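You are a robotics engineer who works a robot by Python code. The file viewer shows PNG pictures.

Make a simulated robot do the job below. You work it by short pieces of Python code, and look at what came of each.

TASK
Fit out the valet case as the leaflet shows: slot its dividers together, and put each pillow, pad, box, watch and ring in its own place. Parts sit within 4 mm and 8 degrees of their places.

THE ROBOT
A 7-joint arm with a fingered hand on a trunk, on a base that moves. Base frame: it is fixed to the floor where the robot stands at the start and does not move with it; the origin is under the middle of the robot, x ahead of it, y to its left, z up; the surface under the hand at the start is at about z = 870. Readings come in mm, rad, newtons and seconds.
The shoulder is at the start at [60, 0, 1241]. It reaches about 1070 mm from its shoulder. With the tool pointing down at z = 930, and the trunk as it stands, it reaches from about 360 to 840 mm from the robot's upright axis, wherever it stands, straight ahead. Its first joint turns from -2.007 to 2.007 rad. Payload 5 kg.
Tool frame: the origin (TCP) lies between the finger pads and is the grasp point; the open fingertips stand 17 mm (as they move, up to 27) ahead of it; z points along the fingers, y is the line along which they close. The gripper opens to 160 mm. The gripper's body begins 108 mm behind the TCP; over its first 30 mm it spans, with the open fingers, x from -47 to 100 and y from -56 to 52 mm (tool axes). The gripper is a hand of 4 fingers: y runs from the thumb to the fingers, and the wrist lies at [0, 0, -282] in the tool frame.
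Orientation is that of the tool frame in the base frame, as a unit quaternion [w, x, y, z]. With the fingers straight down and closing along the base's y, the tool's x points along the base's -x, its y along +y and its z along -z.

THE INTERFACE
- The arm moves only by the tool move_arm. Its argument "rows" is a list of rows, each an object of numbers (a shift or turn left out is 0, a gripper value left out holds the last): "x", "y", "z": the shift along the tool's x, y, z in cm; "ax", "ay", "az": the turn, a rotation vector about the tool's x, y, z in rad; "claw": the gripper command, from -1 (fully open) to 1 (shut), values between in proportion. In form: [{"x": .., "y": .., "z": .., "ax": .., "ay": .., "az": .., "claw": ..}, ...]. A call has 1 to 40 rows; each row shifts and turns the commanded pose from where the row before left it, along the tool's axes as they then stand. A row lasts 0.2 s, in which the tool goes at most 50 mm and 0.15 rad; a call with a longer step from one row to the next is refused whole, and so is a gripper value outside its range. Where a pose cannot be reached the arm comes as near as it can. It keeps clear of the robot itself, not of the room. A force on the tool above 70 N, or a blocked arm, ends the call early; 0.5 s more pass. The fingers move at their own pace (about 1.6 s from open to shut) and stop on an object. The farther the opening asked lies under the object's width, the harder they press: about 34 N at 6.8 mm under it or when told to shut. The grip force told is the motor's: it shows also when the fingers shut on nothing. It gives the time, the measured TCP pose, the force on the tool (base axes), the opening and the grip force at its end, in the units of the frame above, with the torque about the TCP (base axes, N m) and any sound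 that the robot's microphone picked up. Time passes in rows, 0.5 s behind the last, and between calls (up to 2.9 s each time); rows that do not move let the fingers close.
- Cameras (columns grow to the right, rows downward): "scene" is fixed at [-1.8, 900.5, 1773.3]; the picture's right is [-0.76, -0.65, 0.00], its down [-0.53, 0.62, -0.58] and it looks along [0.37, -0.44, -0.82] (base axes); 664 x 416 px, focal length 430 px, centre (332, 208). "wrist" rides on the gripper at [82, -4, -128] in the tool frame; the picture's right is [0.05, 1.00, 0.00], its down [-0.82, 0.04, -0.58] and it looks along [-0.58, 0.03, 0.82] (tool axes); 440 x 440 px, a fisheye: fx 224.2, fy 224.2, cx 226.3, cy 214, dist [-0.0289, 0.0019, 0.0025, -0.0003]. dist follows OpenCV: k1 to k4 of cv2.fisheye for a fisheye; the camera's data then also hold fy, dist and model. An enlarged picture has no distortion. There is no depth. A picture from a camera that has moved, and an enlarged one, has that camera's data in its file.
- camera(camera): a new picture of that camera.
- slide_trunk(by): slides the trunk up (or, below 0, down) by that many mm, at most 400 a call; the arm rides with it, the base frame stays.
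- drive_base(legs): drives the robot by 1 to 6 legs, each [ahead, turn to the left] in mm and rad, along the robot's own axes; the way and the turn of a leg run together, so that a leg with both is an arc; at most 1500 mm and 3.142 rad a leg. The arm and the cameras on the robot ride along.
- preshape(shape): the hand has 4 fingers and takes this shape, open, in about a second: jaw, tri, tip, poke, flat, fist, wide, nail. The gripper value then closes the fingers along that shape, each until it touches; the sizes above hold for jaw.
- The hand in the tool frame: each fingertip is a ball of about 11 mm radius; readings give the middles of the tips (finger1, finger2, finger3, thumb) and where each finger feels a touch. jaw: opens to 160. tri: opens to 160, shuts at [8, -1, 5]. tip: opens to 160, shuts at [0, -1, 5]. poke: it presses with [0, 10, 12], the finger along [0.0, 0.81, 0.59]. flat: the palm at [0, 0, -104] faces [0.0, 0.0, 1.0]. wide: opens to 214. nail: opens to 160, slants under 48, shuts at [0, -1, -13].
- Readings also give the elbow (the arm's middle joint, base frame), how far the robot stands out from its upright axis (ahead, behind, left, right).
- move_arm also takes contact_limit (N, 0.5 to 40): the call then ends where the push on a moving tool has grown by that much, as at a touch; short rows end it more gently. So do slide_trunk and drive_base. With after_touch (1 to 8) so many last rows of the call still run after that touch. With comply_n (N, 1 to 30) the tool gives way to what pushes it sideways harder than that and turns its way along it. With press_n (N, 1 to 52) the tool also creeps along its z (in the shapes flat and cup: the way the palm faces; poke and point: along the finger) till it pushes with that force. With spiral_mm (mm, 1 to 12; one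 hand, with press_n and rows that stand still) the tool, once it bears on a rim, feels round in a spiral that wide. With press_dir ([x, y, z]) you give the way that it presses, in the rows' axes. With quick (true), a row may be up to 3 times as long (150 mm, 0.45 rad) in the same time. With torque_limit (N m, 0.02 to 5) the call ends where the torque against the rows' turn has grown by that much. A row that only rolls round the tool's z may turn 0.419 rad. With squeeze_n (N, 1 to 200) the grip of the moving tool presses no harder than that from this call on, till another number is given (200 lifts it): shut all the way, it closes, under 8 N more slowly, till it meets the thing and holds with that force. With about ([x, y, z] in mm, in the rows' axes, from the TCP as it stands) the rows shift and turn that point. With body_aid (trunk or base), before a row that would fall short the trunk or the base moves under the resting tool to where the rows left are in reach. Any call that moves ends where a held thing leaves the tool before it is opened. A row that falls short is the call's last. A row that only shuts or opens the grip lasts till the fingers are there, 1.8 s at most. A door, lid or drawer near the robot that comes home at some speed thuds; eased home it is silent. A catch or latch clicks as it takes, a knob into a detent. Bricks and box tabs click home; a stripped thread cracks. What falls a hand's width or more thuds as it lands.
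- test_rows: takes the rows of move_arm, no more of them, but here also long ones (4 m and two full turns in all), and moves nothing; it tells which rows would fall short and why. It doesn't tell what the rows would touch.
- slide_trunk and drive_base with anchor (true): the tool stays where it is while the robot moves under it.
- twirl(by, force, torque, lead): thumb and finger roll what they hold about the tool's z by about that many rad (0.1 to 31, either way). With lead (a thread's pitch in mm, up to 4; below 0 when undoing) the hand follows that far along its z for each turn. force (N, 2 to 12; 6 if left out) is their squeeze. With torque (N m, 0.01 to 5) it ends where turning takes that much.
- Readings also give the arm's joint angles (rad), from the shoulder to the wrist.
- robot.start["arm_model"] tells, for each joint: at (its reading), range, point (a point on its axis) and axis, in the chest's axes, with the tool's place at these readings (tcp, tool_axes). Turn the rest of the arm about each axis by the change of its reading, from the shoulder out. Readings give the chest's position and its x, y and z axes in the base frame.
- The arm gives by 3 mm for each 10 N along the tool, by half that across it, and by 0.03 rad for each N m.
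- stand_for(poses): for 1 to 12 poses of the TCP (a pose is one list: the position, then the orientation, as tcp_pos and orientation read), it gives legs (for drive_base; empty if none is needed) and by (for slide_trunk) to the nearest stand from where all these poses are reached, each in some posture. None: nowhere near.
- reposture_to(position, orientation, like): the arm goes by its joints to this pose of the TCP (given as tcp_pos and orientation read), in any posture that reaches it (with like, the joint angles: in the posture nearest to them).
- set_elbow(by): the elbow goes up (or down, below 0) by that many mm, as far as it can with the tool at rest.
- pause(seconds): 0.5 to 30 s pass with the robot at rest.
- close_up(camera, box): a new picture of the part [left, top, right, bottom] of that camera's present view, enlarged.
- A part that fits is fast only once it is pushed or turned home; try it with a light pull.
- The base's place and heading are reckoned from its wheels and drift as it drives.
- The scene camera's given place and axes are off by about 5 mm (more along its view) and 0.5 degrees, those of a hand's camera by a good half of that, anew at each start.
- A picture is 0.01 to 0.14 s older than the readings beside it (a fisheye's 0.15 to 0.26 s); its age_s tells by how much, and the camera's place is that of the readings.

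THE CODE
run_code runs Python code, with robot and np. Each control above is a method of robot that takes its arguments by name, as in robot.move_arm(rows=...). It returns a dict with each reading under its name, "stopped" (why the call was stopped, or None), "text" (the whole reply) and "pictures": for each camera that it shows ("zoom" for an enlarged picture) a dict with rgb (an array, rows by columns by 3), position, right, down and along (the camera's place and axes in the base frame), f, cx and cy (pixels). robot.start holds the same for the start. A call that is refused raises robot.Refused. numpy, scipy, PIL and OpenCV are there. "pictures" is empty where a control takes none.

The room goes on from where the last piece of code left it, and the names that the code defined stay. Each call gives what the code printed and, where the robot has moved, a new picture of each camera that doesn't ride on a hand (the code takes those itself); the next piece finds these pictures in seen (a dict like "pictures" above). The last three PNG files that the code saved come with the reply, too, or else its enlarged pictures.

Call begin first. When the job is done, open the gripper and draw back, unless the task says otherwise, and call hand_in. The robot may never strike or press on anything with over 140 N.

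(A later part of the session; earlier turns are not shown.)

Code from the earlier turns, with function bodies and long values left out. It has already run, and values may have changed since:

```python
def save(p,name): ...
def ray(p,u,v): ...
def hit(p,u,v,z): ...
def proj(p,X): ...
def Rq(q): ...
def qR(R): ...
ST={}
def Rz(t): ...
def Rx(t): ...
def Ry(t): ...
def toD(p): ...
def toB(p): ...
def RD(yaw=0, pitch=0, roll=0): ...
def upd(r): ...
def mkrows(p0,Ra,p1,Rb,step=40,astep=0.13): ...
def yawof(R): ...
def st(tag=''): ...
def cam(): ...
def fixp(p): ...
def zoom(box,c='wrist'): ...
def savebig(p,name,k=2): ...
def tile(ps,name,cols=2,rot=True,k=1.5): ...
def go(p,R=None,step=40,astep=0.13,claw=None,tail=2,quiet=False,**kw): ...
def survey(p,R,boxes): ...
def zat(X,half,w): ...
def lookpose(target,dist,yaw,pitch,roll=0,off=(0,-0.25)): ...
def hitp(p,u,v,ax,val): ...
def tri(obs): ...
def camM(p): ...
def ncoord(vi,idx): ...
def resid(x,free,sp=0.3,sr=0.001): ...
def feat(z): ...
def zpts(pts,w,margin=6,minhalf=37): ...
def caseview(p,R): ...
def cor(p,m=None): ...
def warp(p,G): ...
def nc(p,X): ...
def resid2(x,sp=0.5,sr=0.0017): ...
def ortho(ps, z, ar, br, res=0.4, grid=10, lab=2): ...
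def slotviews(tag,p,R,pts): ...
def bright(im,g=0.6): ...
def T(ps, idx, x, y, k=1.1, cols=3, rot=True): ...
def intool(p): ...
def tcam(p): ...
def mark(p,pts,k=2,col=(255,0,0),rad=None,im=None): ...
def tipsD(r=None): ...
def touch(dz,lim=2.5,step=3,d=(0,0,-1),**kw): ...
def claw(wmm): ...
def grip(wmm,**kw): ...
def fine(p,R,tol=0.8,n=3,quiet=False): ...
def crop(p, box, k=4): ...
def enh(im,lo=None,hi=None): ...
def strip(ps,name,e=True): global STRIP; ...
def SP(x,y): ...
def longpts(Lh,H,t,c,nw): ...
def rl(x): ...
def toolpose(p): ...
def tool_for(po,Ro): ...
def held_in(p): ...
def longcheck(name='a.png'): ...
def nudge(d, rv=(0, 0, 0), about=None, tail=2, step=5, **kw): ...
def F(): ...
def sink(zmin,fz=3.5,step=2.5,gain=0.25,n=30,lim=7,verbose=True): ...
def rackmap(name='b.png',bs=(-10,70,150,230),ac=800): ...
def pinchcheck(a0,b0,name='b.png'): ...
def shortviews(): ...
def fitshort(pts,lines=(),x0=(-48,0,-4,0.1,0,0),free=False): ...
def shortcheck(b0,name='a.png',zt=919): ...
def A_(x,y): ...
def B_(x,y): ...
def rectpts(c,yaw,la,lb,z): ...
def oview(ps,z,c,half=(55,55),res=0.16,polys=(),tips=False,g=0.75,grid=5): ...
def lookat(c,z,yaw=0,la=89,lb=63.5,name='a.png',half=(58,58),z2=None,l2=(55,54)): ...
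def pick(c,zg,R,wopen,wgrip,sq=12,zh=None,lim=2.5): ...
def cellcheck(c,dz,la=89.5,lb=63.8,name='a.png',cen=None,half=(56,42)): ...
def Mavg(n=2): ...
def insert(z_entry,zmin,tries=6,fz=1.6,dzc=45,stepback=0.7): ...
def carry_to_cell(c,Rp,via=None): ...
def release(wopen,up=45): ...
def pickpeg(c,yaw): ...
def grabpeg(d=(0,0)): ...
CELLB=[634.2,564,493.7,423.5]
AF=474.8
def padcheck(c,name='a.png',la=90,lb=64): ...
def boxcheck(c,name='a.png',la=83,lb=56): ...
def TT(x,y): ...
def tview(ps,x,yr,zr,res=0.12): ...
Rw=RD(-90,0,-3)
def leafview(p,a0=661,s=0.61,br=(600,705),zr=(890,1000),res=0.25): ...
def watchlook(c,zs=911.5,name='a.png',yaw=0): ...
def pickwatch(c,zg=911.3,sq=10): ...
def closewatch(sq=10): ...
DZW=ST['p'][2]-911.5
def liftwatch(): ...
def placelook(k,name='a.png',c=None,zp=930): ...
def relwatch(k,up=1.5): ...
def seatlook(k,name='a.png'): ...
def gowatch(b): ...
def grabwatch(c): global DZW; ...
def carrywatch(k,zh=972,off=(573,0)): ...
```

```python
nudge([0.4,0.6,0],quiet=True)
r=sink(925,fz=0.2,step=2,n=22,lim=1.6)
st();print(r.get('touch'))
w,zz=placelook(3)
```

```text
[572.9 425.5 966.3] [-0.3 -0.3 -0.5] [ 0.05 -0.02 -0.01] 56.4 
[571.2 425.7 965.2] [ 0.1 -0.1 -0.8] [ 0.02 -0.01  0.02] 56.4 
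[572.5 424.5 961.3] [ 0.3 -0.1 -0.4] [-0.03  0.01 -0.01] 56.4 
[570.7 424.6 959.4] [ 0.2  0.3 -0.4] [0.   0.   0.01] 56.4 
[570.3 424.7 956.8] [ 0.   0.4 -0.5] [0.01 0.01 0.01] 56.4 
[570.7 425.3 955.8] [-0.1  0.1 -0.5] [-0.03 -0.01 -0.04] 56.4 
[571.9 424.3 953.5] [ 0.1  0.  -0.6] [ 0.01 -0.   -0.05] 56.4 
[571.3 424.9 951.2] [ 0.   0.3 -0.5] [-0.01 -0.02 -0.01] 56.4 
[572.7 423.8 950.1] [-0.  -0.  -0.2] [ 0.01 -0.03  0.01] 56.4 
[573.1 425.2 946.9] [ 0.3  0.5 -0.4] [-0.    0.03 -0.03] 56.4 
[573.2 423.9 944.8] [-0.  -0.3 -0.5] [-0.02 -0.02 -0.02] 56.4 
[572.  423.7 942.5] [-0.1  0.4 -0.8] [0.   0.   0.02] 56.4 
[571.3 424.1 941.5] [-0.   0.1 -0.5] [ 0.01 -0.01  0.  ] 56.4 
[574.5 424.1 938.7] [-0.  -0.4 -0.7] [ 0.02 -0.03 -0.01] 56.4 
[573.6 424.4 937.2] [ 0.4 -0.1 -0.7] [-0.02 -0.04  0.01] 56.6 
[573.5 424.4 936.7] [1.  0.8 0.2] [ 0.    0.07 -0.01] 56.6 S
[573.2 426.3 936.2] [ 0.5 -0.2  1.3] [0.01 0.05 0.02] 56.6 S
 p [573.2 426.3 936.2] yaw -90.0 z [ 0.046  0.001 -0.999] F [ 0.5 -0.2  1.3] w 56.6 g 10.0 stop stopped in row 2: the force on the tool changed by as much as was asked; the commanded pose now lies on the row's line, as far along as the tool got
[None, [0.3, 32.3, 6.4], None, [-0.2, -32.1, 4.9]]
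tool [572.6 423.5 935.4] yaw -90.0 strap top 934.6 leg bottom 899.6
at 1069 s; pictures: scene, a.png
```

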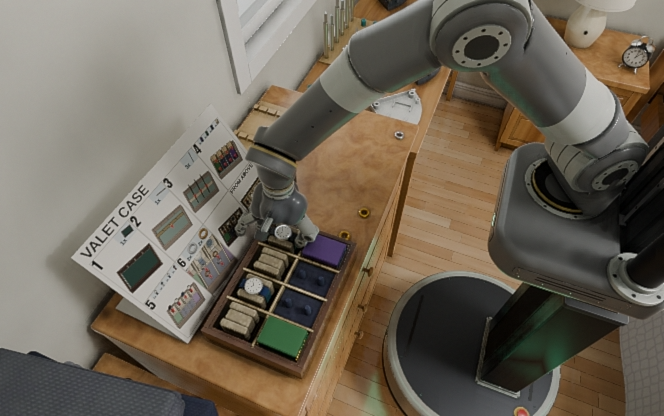

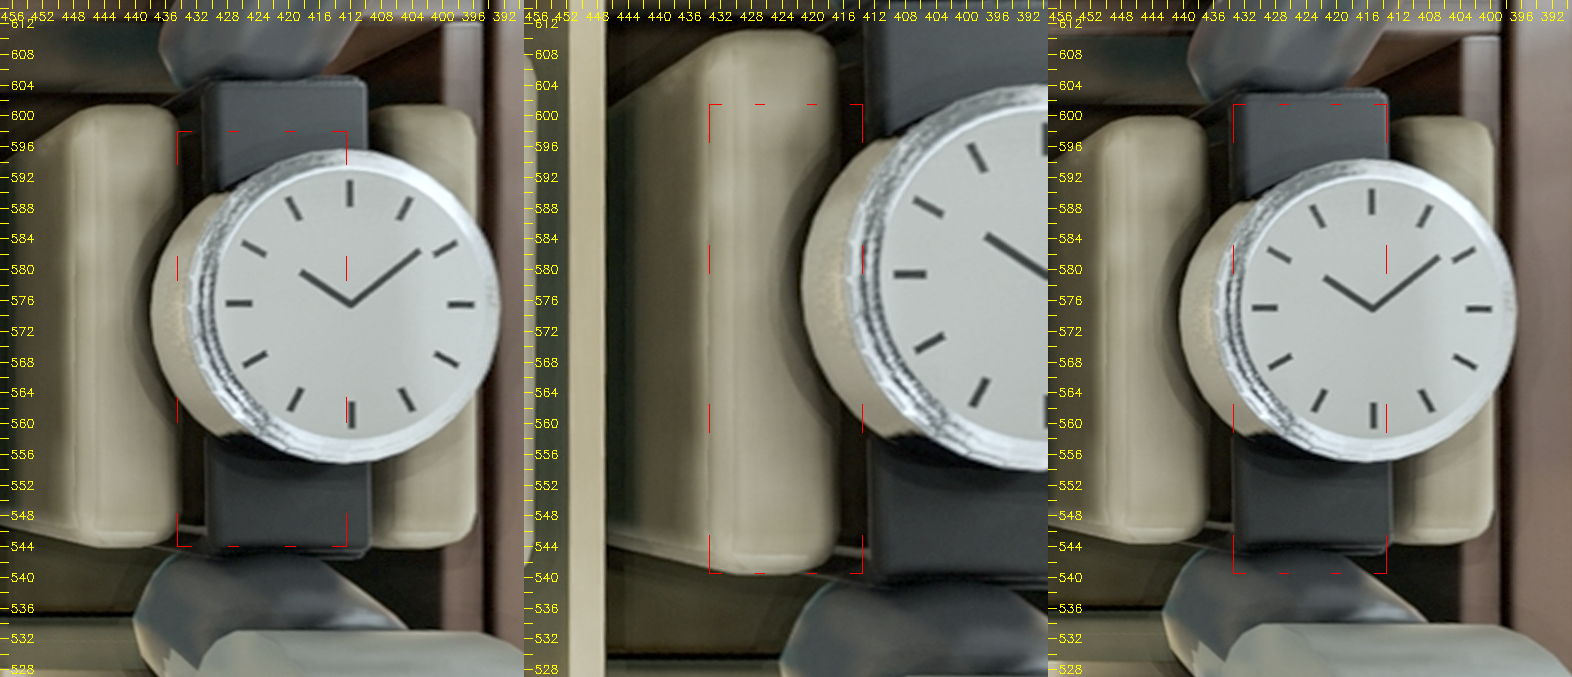

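```python
def relwatch(k,up=2.2):
    nudge([0,0,up],quiet=True,tail=2)
    def row(wv,da):
        d=ST['R'].T@np.array([da,0,0])/10
        return dict(x=float(d[0]),y=float(d[1]),z=float(d[2]),claw=claw(wv))
    r=upd(robot.move_arm(rows=[row(59,0.6),{},{},row(62,1.0),{},{},row(65,1.0),{},{}]));st();print(r.get('touch'))
    r=go(ST['p']+[0,0,40],step=5,tail=2)
    return seatlook(k)
zz=relwatch(3)
def frontlook(k,name='c.png'):
    c=(AF,CELLB[k]);w=cam();W=cor(w)
    zz=zpts(rectpts(c,0,108,80,925),W,minhalf=20)
    ims=[oview([zz],z,c,(56,42),res=0.16,polys=[rectpts(c,0,l1,l2,z)],g=0.7,grid=2) for z,l1,l2 in((919,92,66),(930,83,56))]
    tile(ims,name,cols=2,rot=False,k=1)
go([490,400,1020],Rw,step=15,tail=3);frontlook(3)
```

```text
p [576.3 425.3 938.9] yaw -90.0 z [ 0.05  -0.003 -0.999] F [ 1.  -0.   0.4] w 64.4 g 0.1 stop None
[None, None, None, [-6.1, -48.1, 13.2]]
 p [575.2 424.8 977.7] yaw -90.0 z [ 0.048 -0.002 -0.999] F [ 0.2 -0.6 -0.1] w 64.3 g 0.0 stop None
 p [ 491.8  399.7 1020.3] yaw -89.9 z [ 0.053 -0.001 -0.999] F [-0.3 -0.1 -0.7] w 64.3 g 0.1 stop None
at 1076 s; pictures: scene, a.png, b.png, c.png
```

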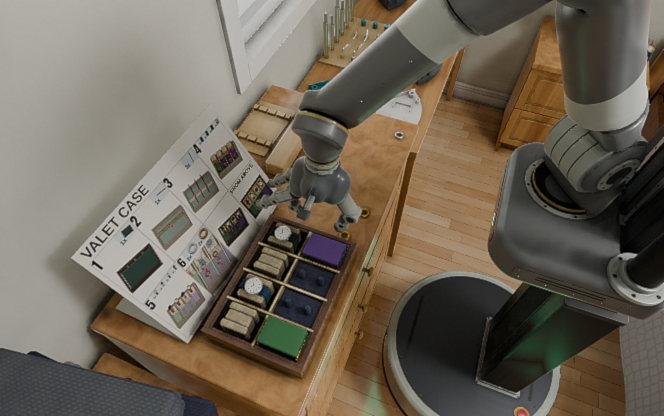

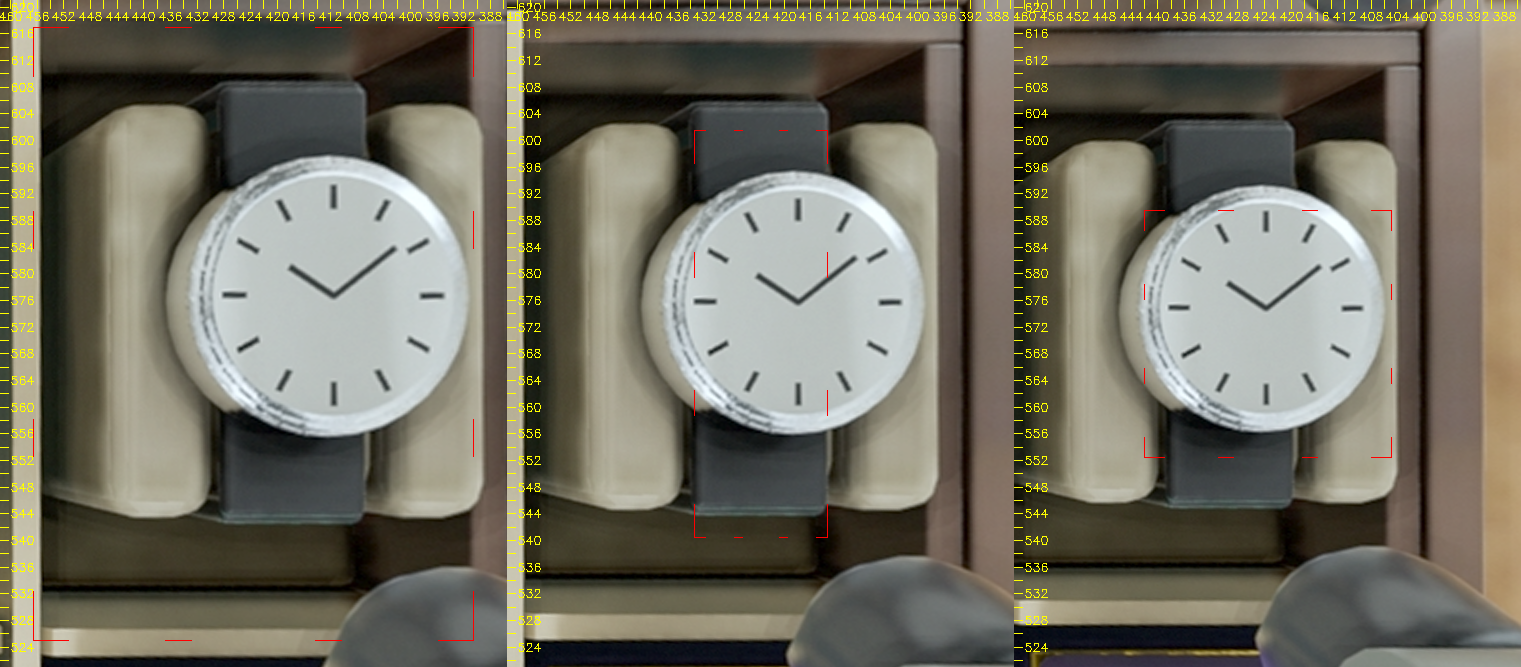

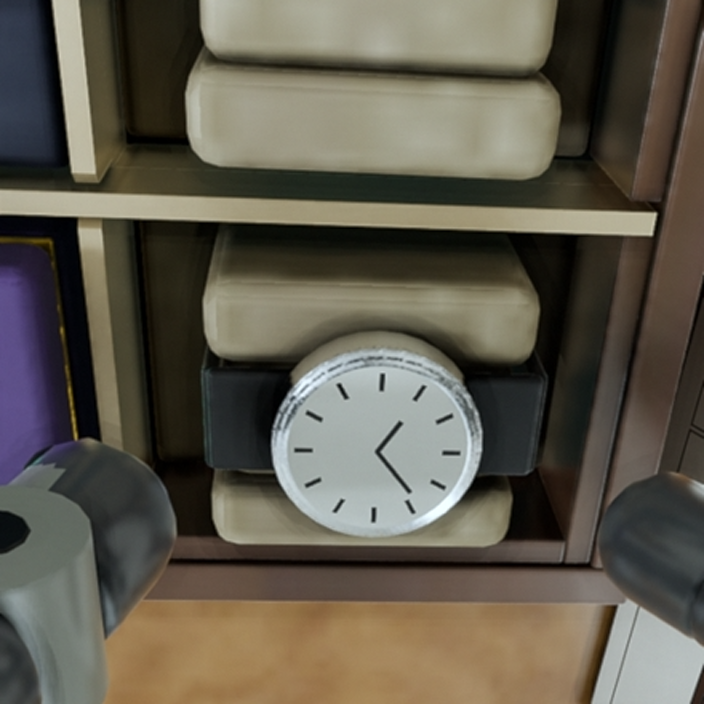

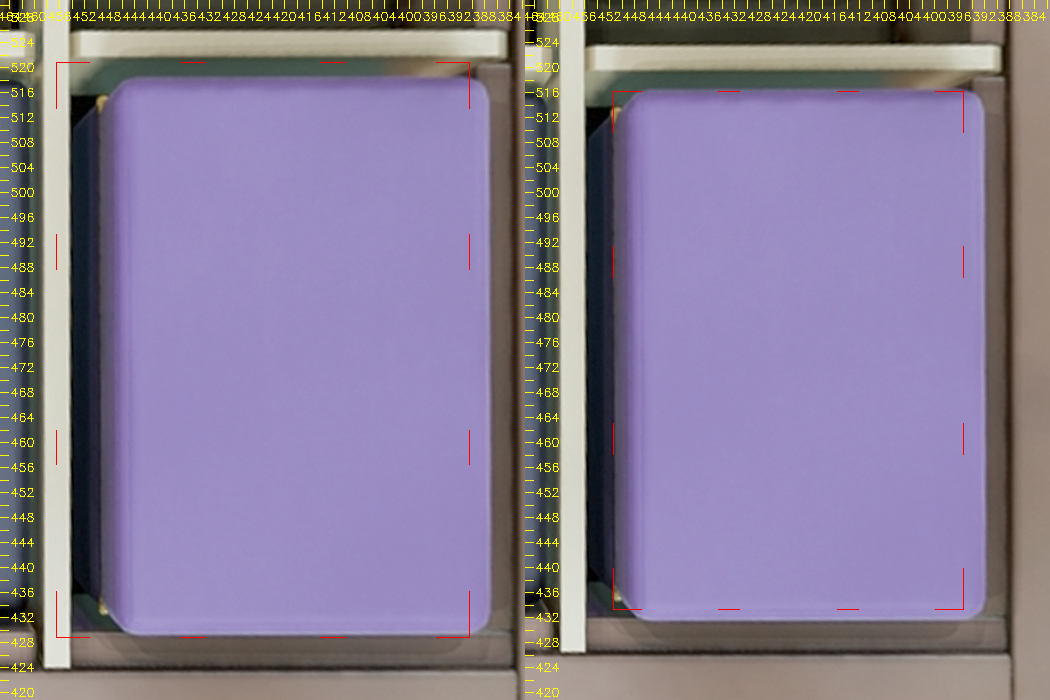

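```python
zz=gowatch(36)
```

```text
p [701.8  34.4 944.7] yaw -90.0 z [ 0.053  0.002 -0.999] F [ 0.1 -0.2 -0.1] w 70.9 g 0.0 stop None
tool [700.5  34.5 944.5] yaw -90.02
at 1085 s; pictures: scene, a.png
```

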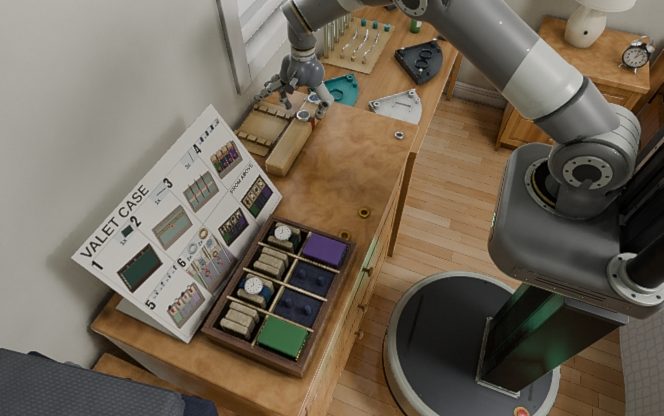

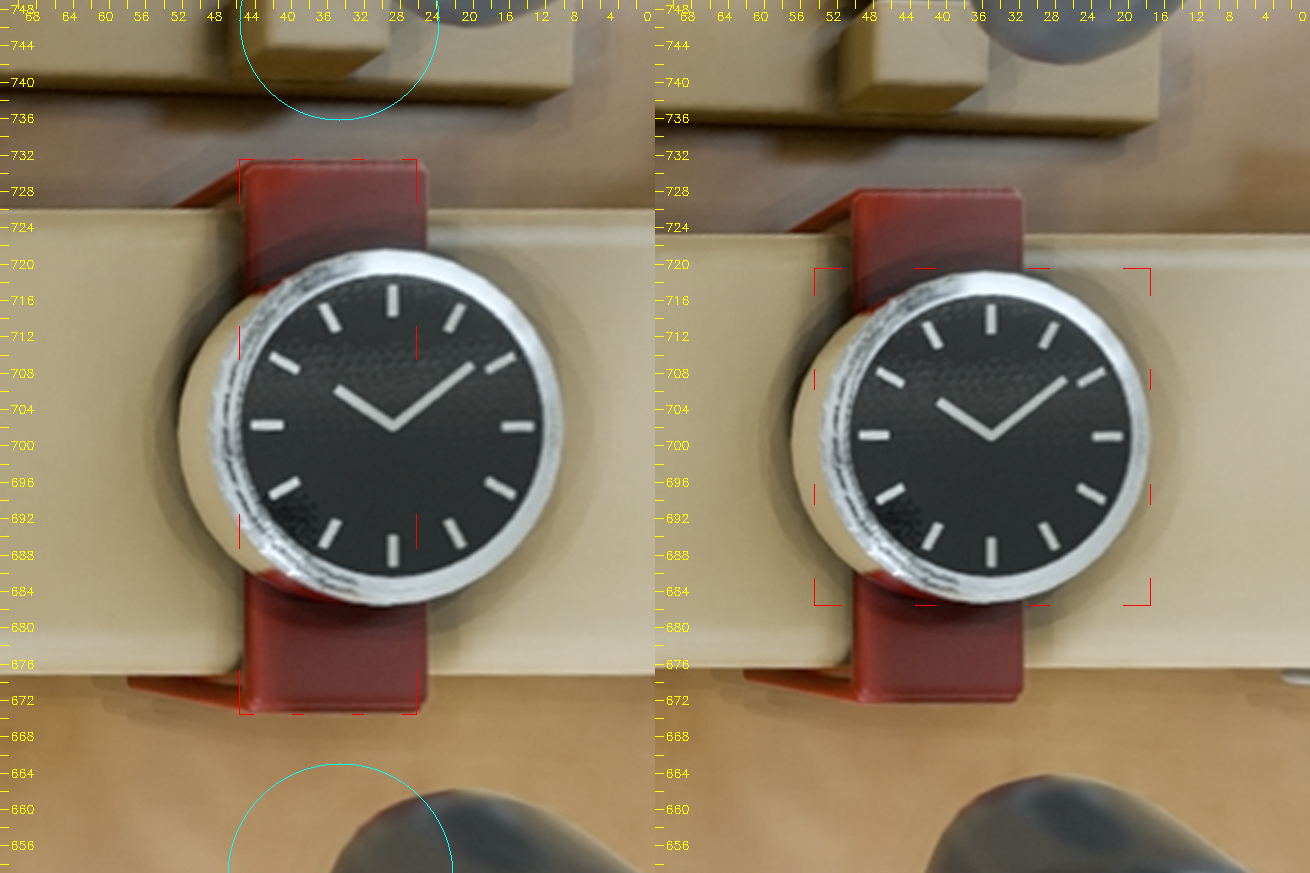

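```python
ok=grabwatch((701.2,35.2))
```

```text
p [701.2  34.8 938.4] yaw -90.0 z [ 0.046 -0.001 -0.999] F [-0.   0.4  0.1] w 70.9 g 0.1 stop None
 p [700.5  36.4 911.1] yaw -90.0 z [ 0.046 -0.001 -0.999] F [-0.1 -0.1 -0.2] w 70.9 g 0.1 stop None
touch None
 p [700.8  36.4 910.7] yaw -90.0 z [ 0.046 -0.001 -0.999] F [0.9 0.  0.1] w 58.2 g 10.2 stop None
[None, [-0.1, 32.6, 5.1], None, [0.2, -29.8, 4.3]] [[29.6, 98.9, 2.7], [-0.7, 40.8, 5.9], [-30.3, 98.8, 3.1], [-0.4, -40.2, 3.6]]
 p [701.9  36.4 916.8] yaw -90.0 z [ 0.044  0.    -0.999] F [ 0.1  0.2 -0.9] w 58.2 g 10.4 stop None
[None, [0.1, 32.0, 4.5], None, [0.5, -30.0, 3.8]]
tool [700.   36.5 918.2] yaw -89.99
at 1095 s; pictures: scene, a.png
```

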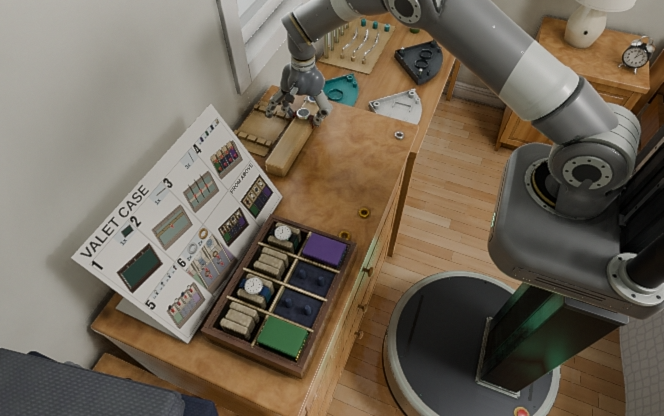

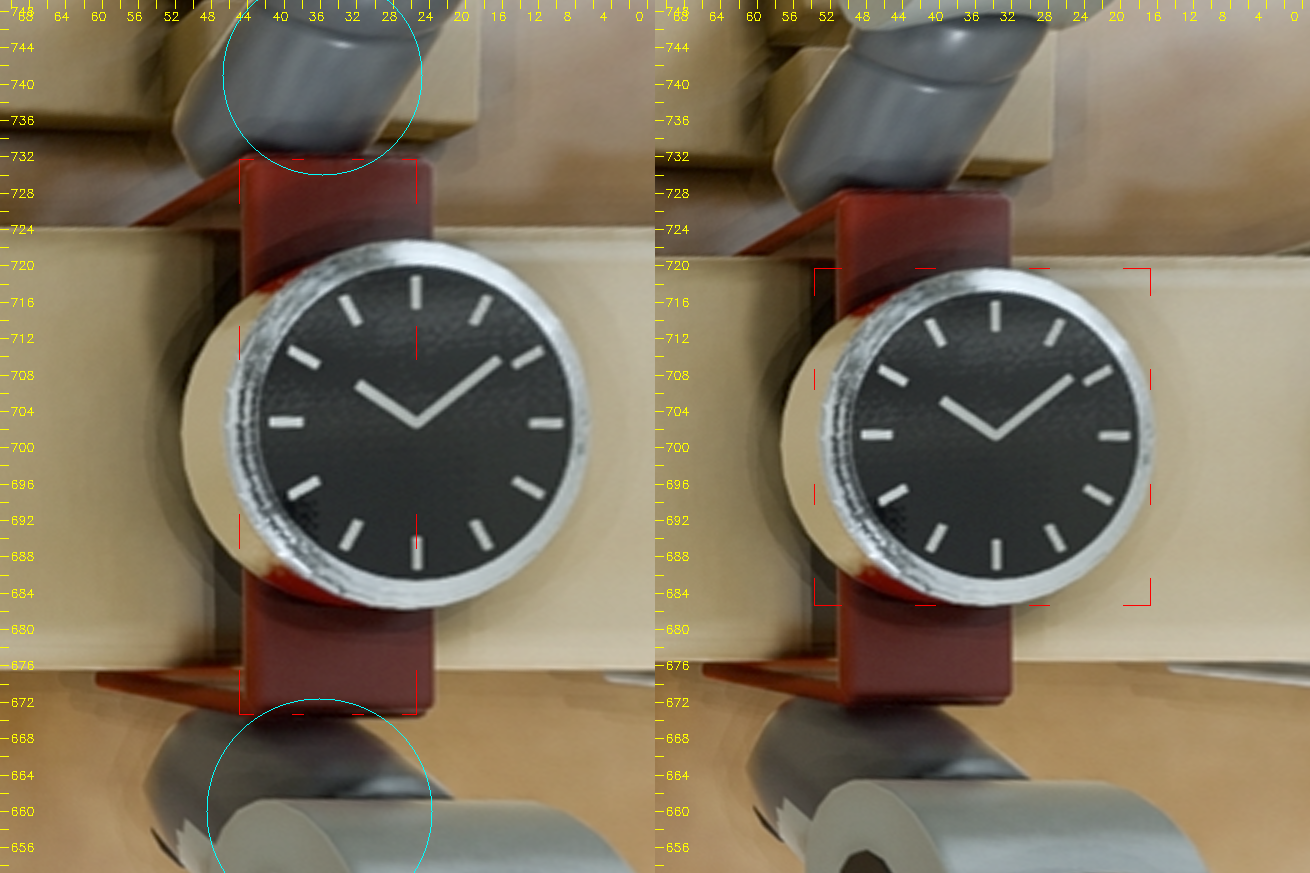

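```python
if liftwatch():
    carrywatch(0,zh=969,off=(573,2))
    w,zz=placelook(0)
```

```text
p [701.8  36.9 954.8] yaw -90.0 z [ 0.047 -0.    -0.999] F [-0.2  0.6 -0.9] w 58.2 g 9.9 stop None
[None, [0.2, 33.1, 5.5], None, [-0.3, -29.8, 4.5]]
[None, [0.3, 31.6, 3.7], None, [-0.2, -30.7, 3.9]]
 p [574.  636.1 969.7] yaw -90.0 z [ 0.05  -0.003 -0.999] F [-0.3  0.6 -0.6] w 57.0 g 9.6 stop None
tool [573.1 636.7 970.5] yaw -90.12 strap top 971.3 leg bottom 936.3
at 1108 s; pictures: scene, a.png
```

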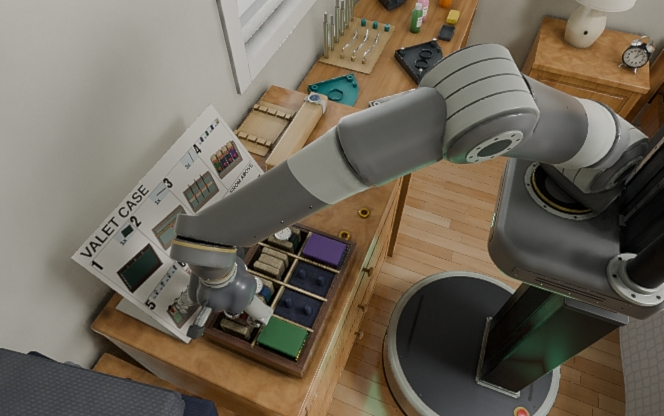

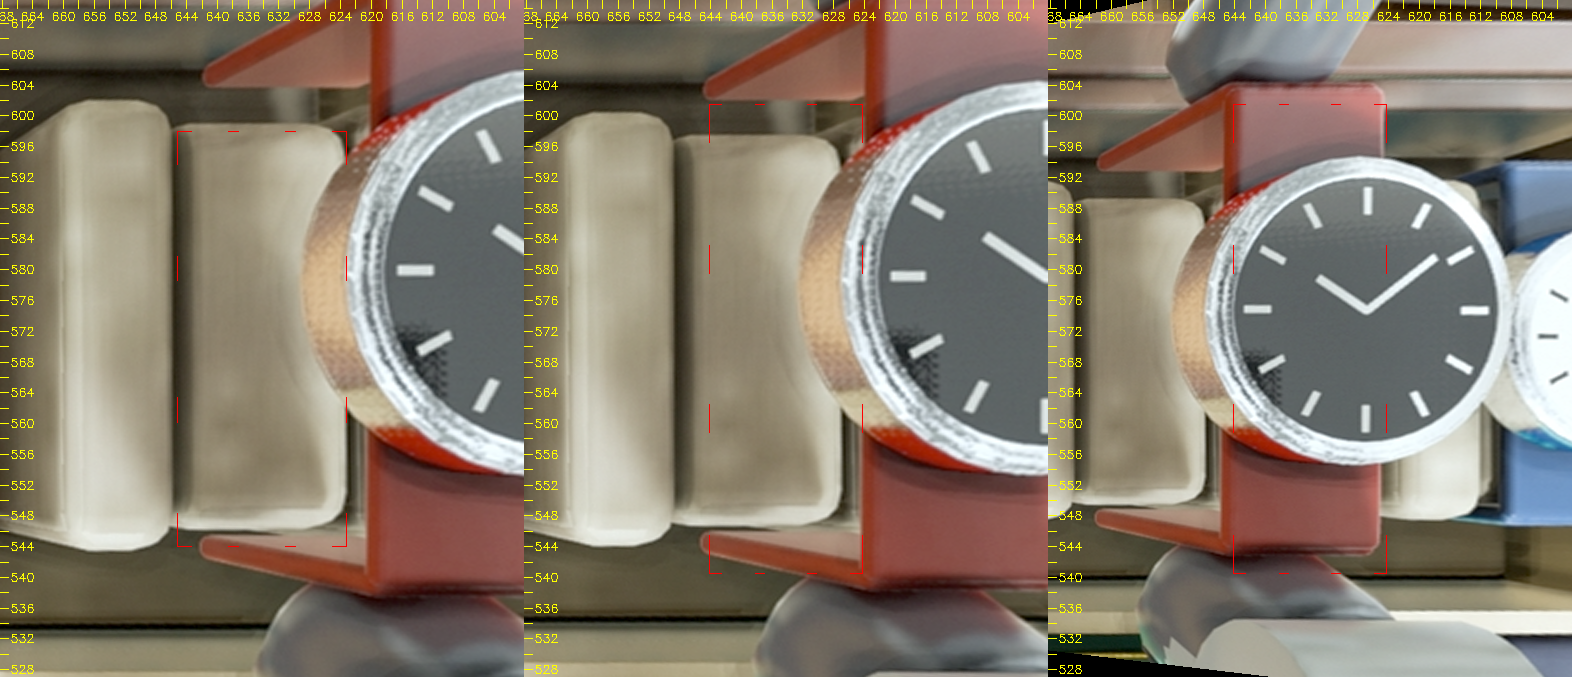

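```python
nudge([-1.0,-0.9,0],quiet=True)
r=touch(4,lim=1.5,step=2);upd(robot.move_arm(rows=[{},{},{}]));st()
w,zz=placelook(0)
```

```text
p [571.5 636.1 965.9] yaw -90.0 z [ 0.05  -0.003 -0.999] F [ 0.2  0.  -0.6] w 57.0 g 9.8 stop None
tool [571.6 635.3 965.9] yaw -90.1 strap top 966.7 leg bottom 931.7
at 1111 s; pictures: scene, a.png
```

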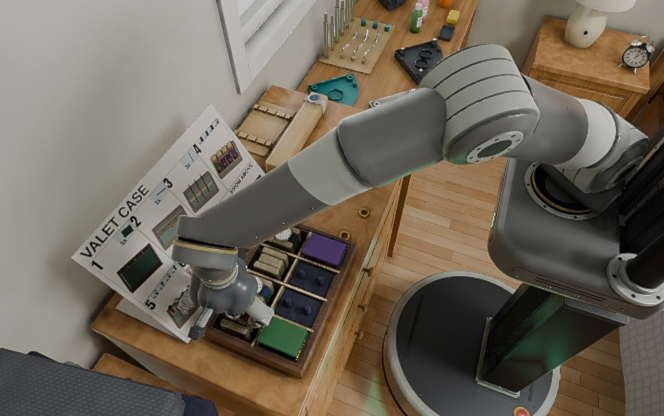

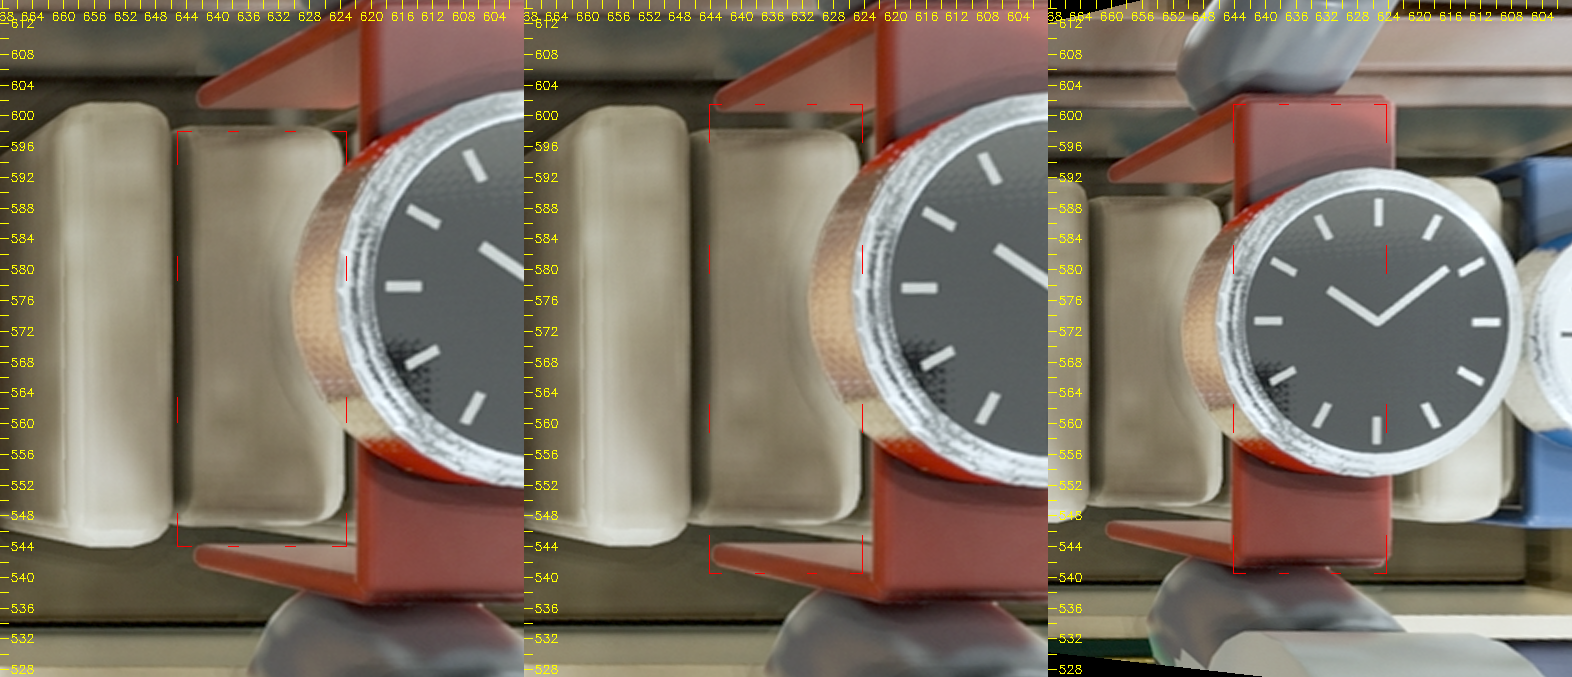

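```python
nudge([0.2,0.5,0],quiet=True)
r=sink(925,fz=0.2,step=2,n=22,lim=1.6)
st();print(r.get('touch'))
w,zz=placelook(0)
```

```text
[572.7 636.8 962.9] [ 0.1 -0.1 -0.5] [ 0.02 -0.01  0.03] 57.0 
[572.8 635.  962.7] [-0.1  0.1 -0.4] [ 0.01 -0.06  0.03] 57.0 
[573.7 636.3 960.9] [-0.3 -0.1 -0.1] [-0.02 -0.02  0.  ] 57.0 
[572.5 636.2 958.5] [ 0.1  0.1 -0.8] [-0.02 -0.02  0.  ] 57.0 
[572.6 636.8 956.7] [-0.1  0.  -0.7] [ 0.   -0.02  0.  ] 56.9 
[572.1 637.1 954.2] [-0.3  0.2 -0.4] [ 0.02  0.03 -0.02] 56.9 
[573.  637.5 952.2] [-0.  -0.  -0.7] [ 0.01 -0.    0.  ] 56.9 
[573.  638.4 949.8] [-0.  -0.2 -0.2] [ 0.04 -0.   -0.02] 56.9 
[571.1 636.9 946.7] [ 0.  -0.2 -0.7] [-0.03 -0.01  0.01] 56.9 
[570.8 636.3 945.3] [-0.2  0.2 -0.6] [-0.02 -0.03 -0.02] 56.9 
[570.6 635.7 943.8] [ 0.3  0.2 -0.5] [ 0.03 -0.01  0.  ] 56.9 
[571.5 636.9 940.4] [ 0.4 -0.5 -0.4] [-0.01  0.01 -0.02] 56.9 
[571.1 636.6 940. ] [ 0.1  0.1 -1. ] [-0.03 -0.01  0.02] 56.9 
[570.7 637.2 939. ] [ 0.5  0.3 -0.2] [-0.02  0.02  0.04] 57.0 S
[570.9 637.1 938.8] [0.3 0.1 0.3] [-0.    0.03  0.01] 57.0 S
 p [570.9 637.1 938.8] yaw -90.0 z [ 0.05  -0.003 -0.999] F [0.3 0.1 0.3] w 57.0 g 9.7 stop stopped in row 2: the force on the tool changed by as much as was asked; the commanded pose now lies on the row's line, as far along as the tool got
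[None, [0.1, 31.4, 6.6], None, [0.7, -30.4, 5.8]]
tool [571.4 637.  938.5] yaw -90.06 strap top 939.3 leg bottom 904.3
at 1127 s; pictures: scene, a.png
```

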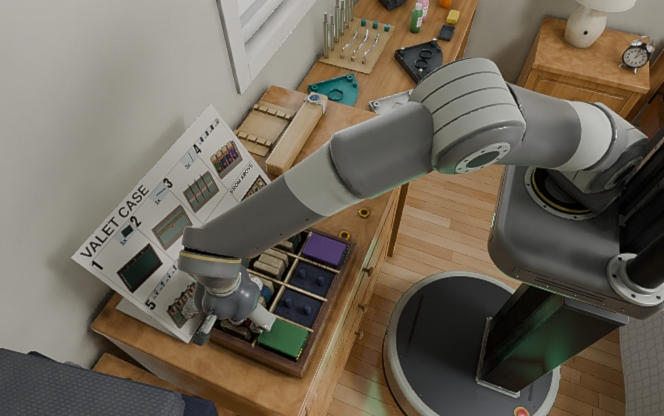

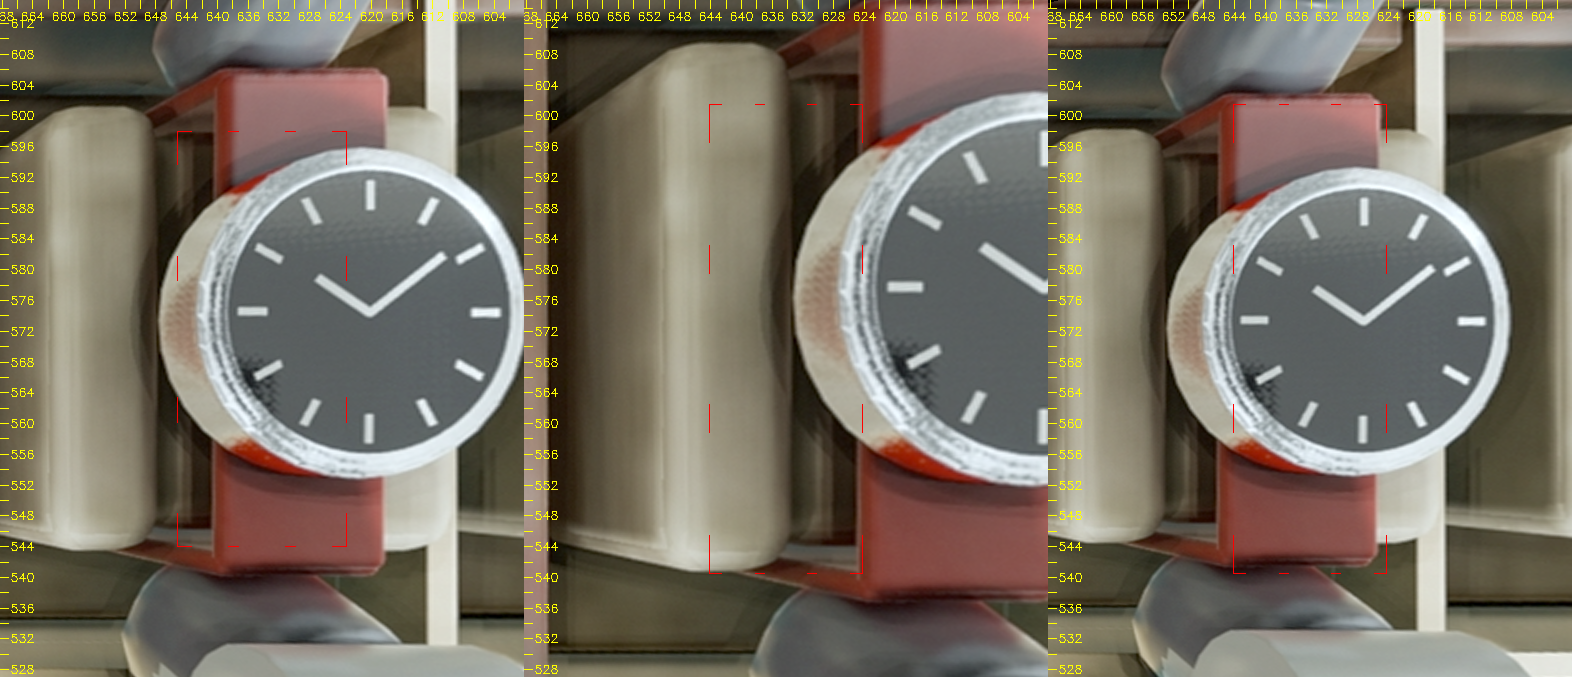

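```python
nudge([1.6,0,0.3],quiet=True,tail=3);st()
r=sink(925,fz=0.4,step=1.5,n=6,lim=1.6)
st();print(r.get('touch'))
```

```text
p [572.8 635.7 939.8] yaw -90.0 z [ 0.05  -0.003 -0.999] F [-0.2  0.1 -0.3] w 57.0 g 10.5 stop None
[572.1 637.  938.1] [-0.1  0.4 -0.6] [-0.02 -0.   -0.04] 57.0 
[572.6 636.8 937.2] [-0.2 -0.1 -0.3] [-0.06 -0.01 -0.03] 57.0 
[572.8 637.  936.8] [0.1 0.4 0.5] [0.02 0.02 0.02] 57.0 S
 p [572.8 637.  936.8] yaw -90.0 z [ 0.047 -0.003 -0.999] F [0.1 0.4 0.5] w 57.0 g 9.8 stop stopped in row 2: the force on the tool changed by as much as was asked; the commanded pose now lies on the row's line, as far along as the tool got
[None, [0.3, 30.9, 5.3], None, [0.1, -33.2, 5.9]]
at 1132 s; pictures: scene
```

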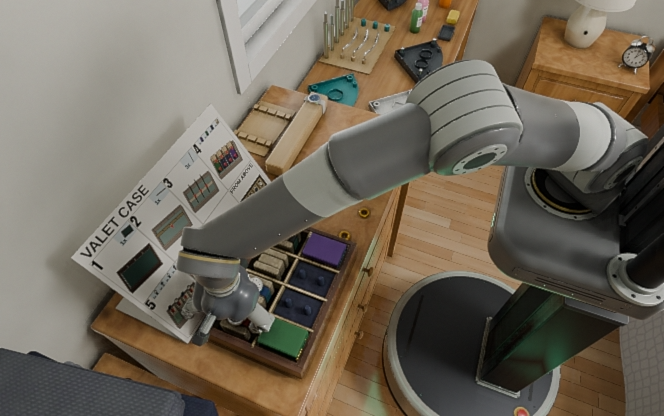

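```python
zz=relwatch(0,up=1.6)
go([490,610,1020],Rw,step=15,tail=3);frontlook(0)
```

```text
p [576.2 636.5 938.6] yaw -90.0 z [ 0.05  -0.003 -0.999] F [2.1 0.8 1.4] w 64.6 g 0.1 stop None
[None, None, None, [-5.5, -49.1, 13.4]]
 p [576.3 638.2 979. ] yaw -90.0 z [ 0.05  -0.003 -0.999] F [-0.2 -0.2  0.2] w 64.7 g 0.1 stop None
 p [ 488.9  610.3 1022.2] yaw -90.1 z [ 0.053 -0.001 -0.999] F [-0.7 -0.2 -0.1] w 64.7 g 0.1 stop None
at 1138 s; pictures: scene, a.png, b.png, c.png
```

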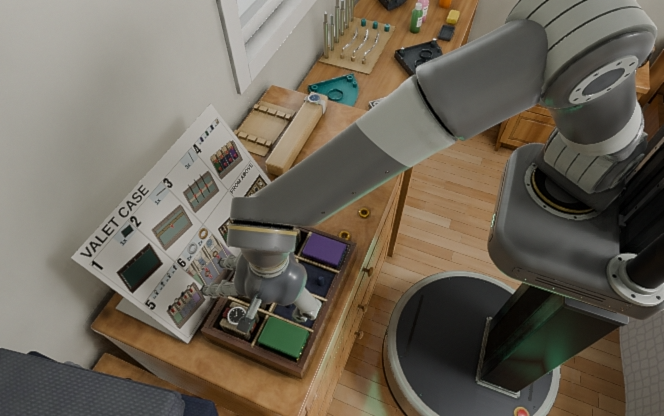

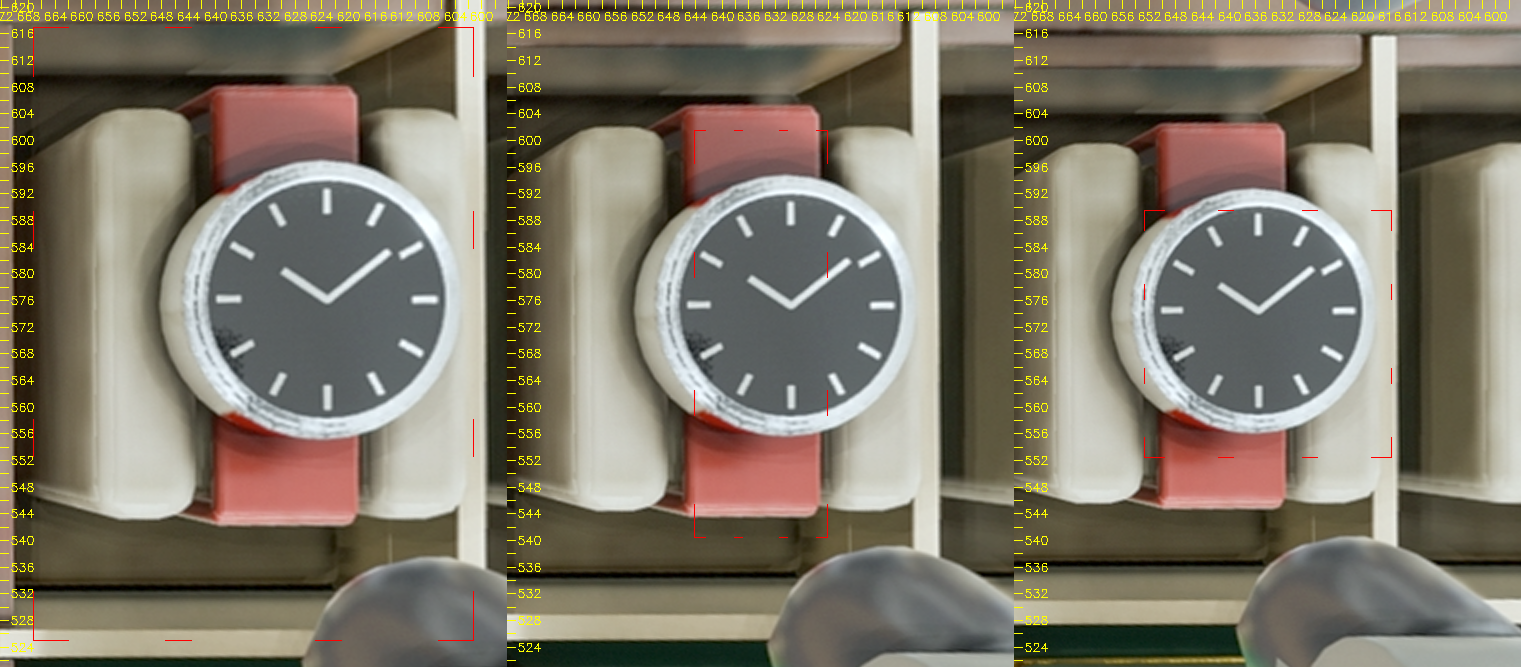

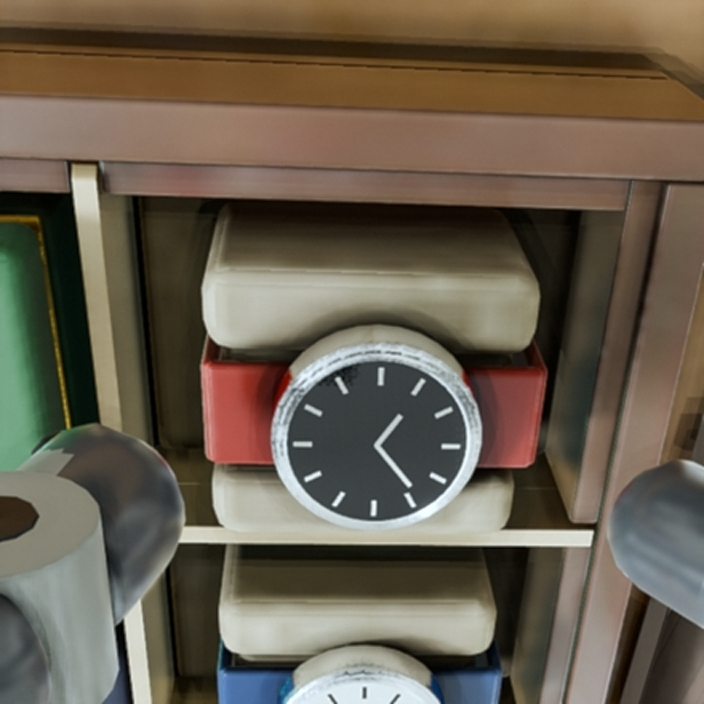

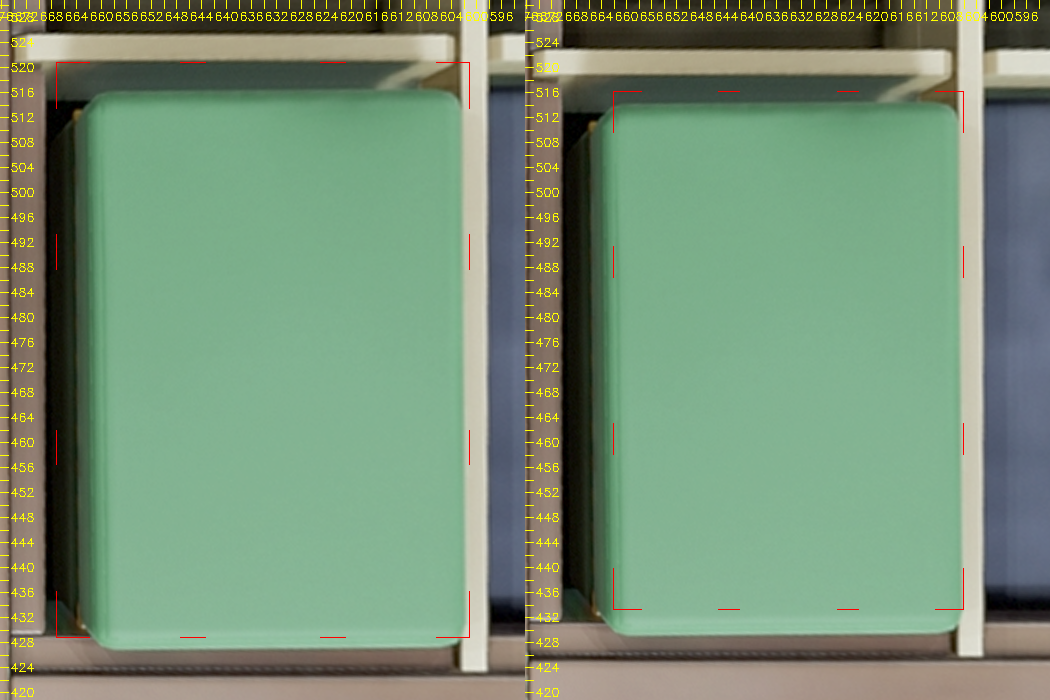

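```python
zz=gowatch(-43)
```

```text
p [701.  -43.6 945.2] yaw -90.0 z [ 0.053  0.002 -0.999] F [-0.5 -0.1  0.2] w 70.8 g 0.1 stop None
tool [699.  -42.5 945.2] yaw -89.89
at 1148 s; pictures: scene, a.png
```

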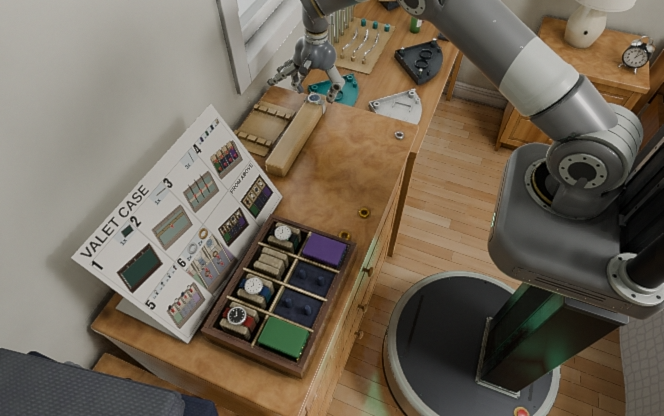

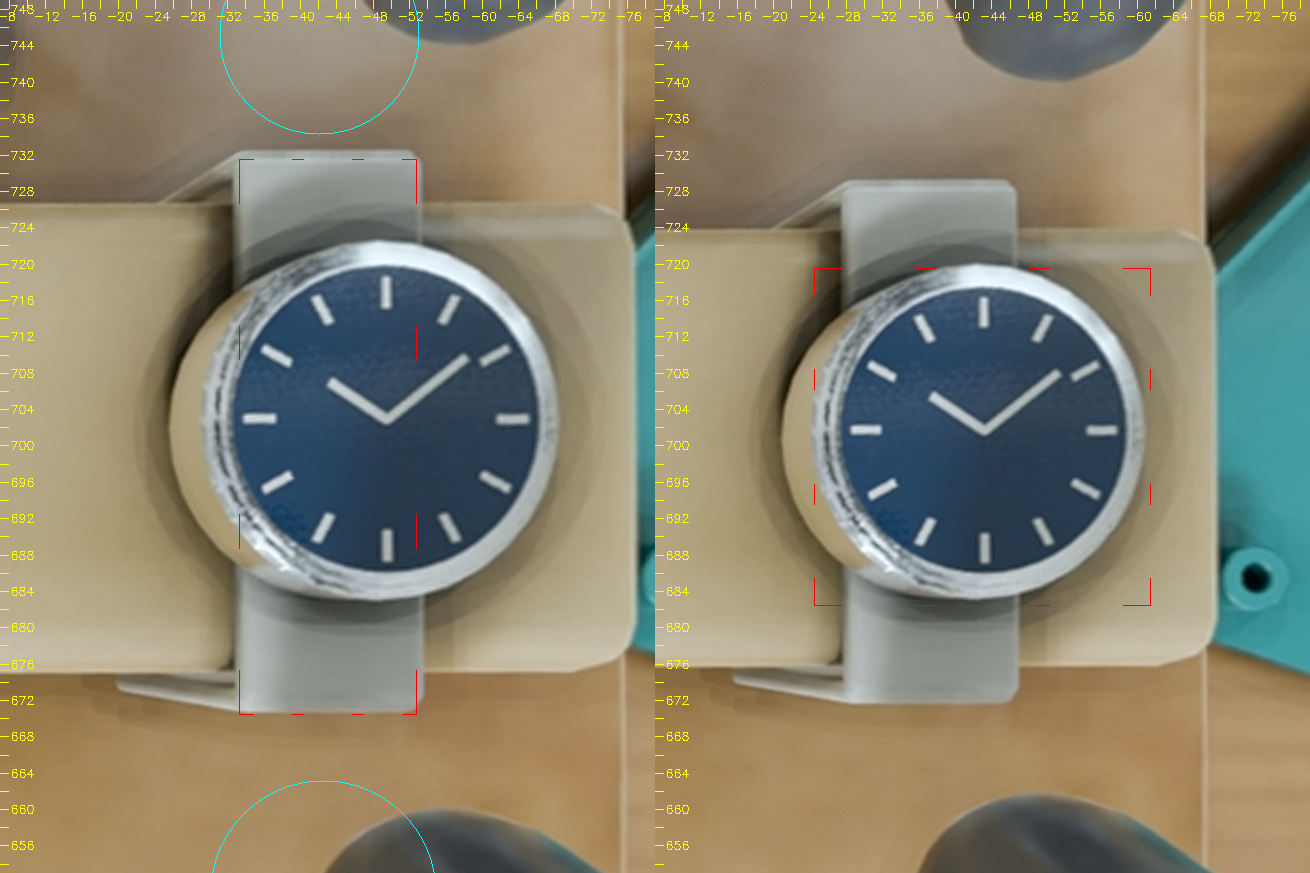

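```python
fine([701.6,-43.2,938],Rw,tol=1.1)
r=touch(ST['p'][2]-912.8,lim=1.8,step=3);r=upd(robot.move_arm(rows=[{},{}]));st();print('touch',r.get('touch'))
if ST['p'][2]<915.5:
    closewatch()
    DZW=ST['p'][2]-912.3
    nudge([0,0,8],step=2,tail=3);print(ST['r'].get('touch'))
    zz=watchlook((701.5,-43.2),zs=ST['p'][2]-DZW)
```

```text
p [701.8 -43.3 938.5] yaw -90.0 z [ 0.056 -0.002 -0.998] F [ 0.2 -0.2  0.1] w 70.8 g 0.1 stop None
 p [699.7 -43.2 910. ] yaw -90.0 z [ 0.054  0.    -0.999] F [0.  0.2 0.1] w 70.8 g 0.1 stop None
touch None
 p [700.  -43.2 909.8] yaw -90.0 z [ 0.056  0.001 -0.998] F [0.3 0.1 0.1] w 57.7 g 9.7 stop None
[None, [0.2, 30.6, 6.3], None, [-0.6, -31.1, 3.9]] [[30.0, 99.0, 2.5], [0.6, 38.7, 6.8], [-30.2, 97.5, 3.3], [0.2, -40.8, 4.0]]
 p [699.7 -41.3 919.7] yaw -90.0 z [ 0.054  0.    -0.999] F [ 0.6 -0.  -0.4] w 57.6 g 9.8 stop None
[None, [-0.3, 30.8, 5.0], None, [-0.1, -31.0, 4.2]]
tool [699.8 -42.3 919.4] yaw -89.96
at 1157 s; pictures: scene, a.png
```

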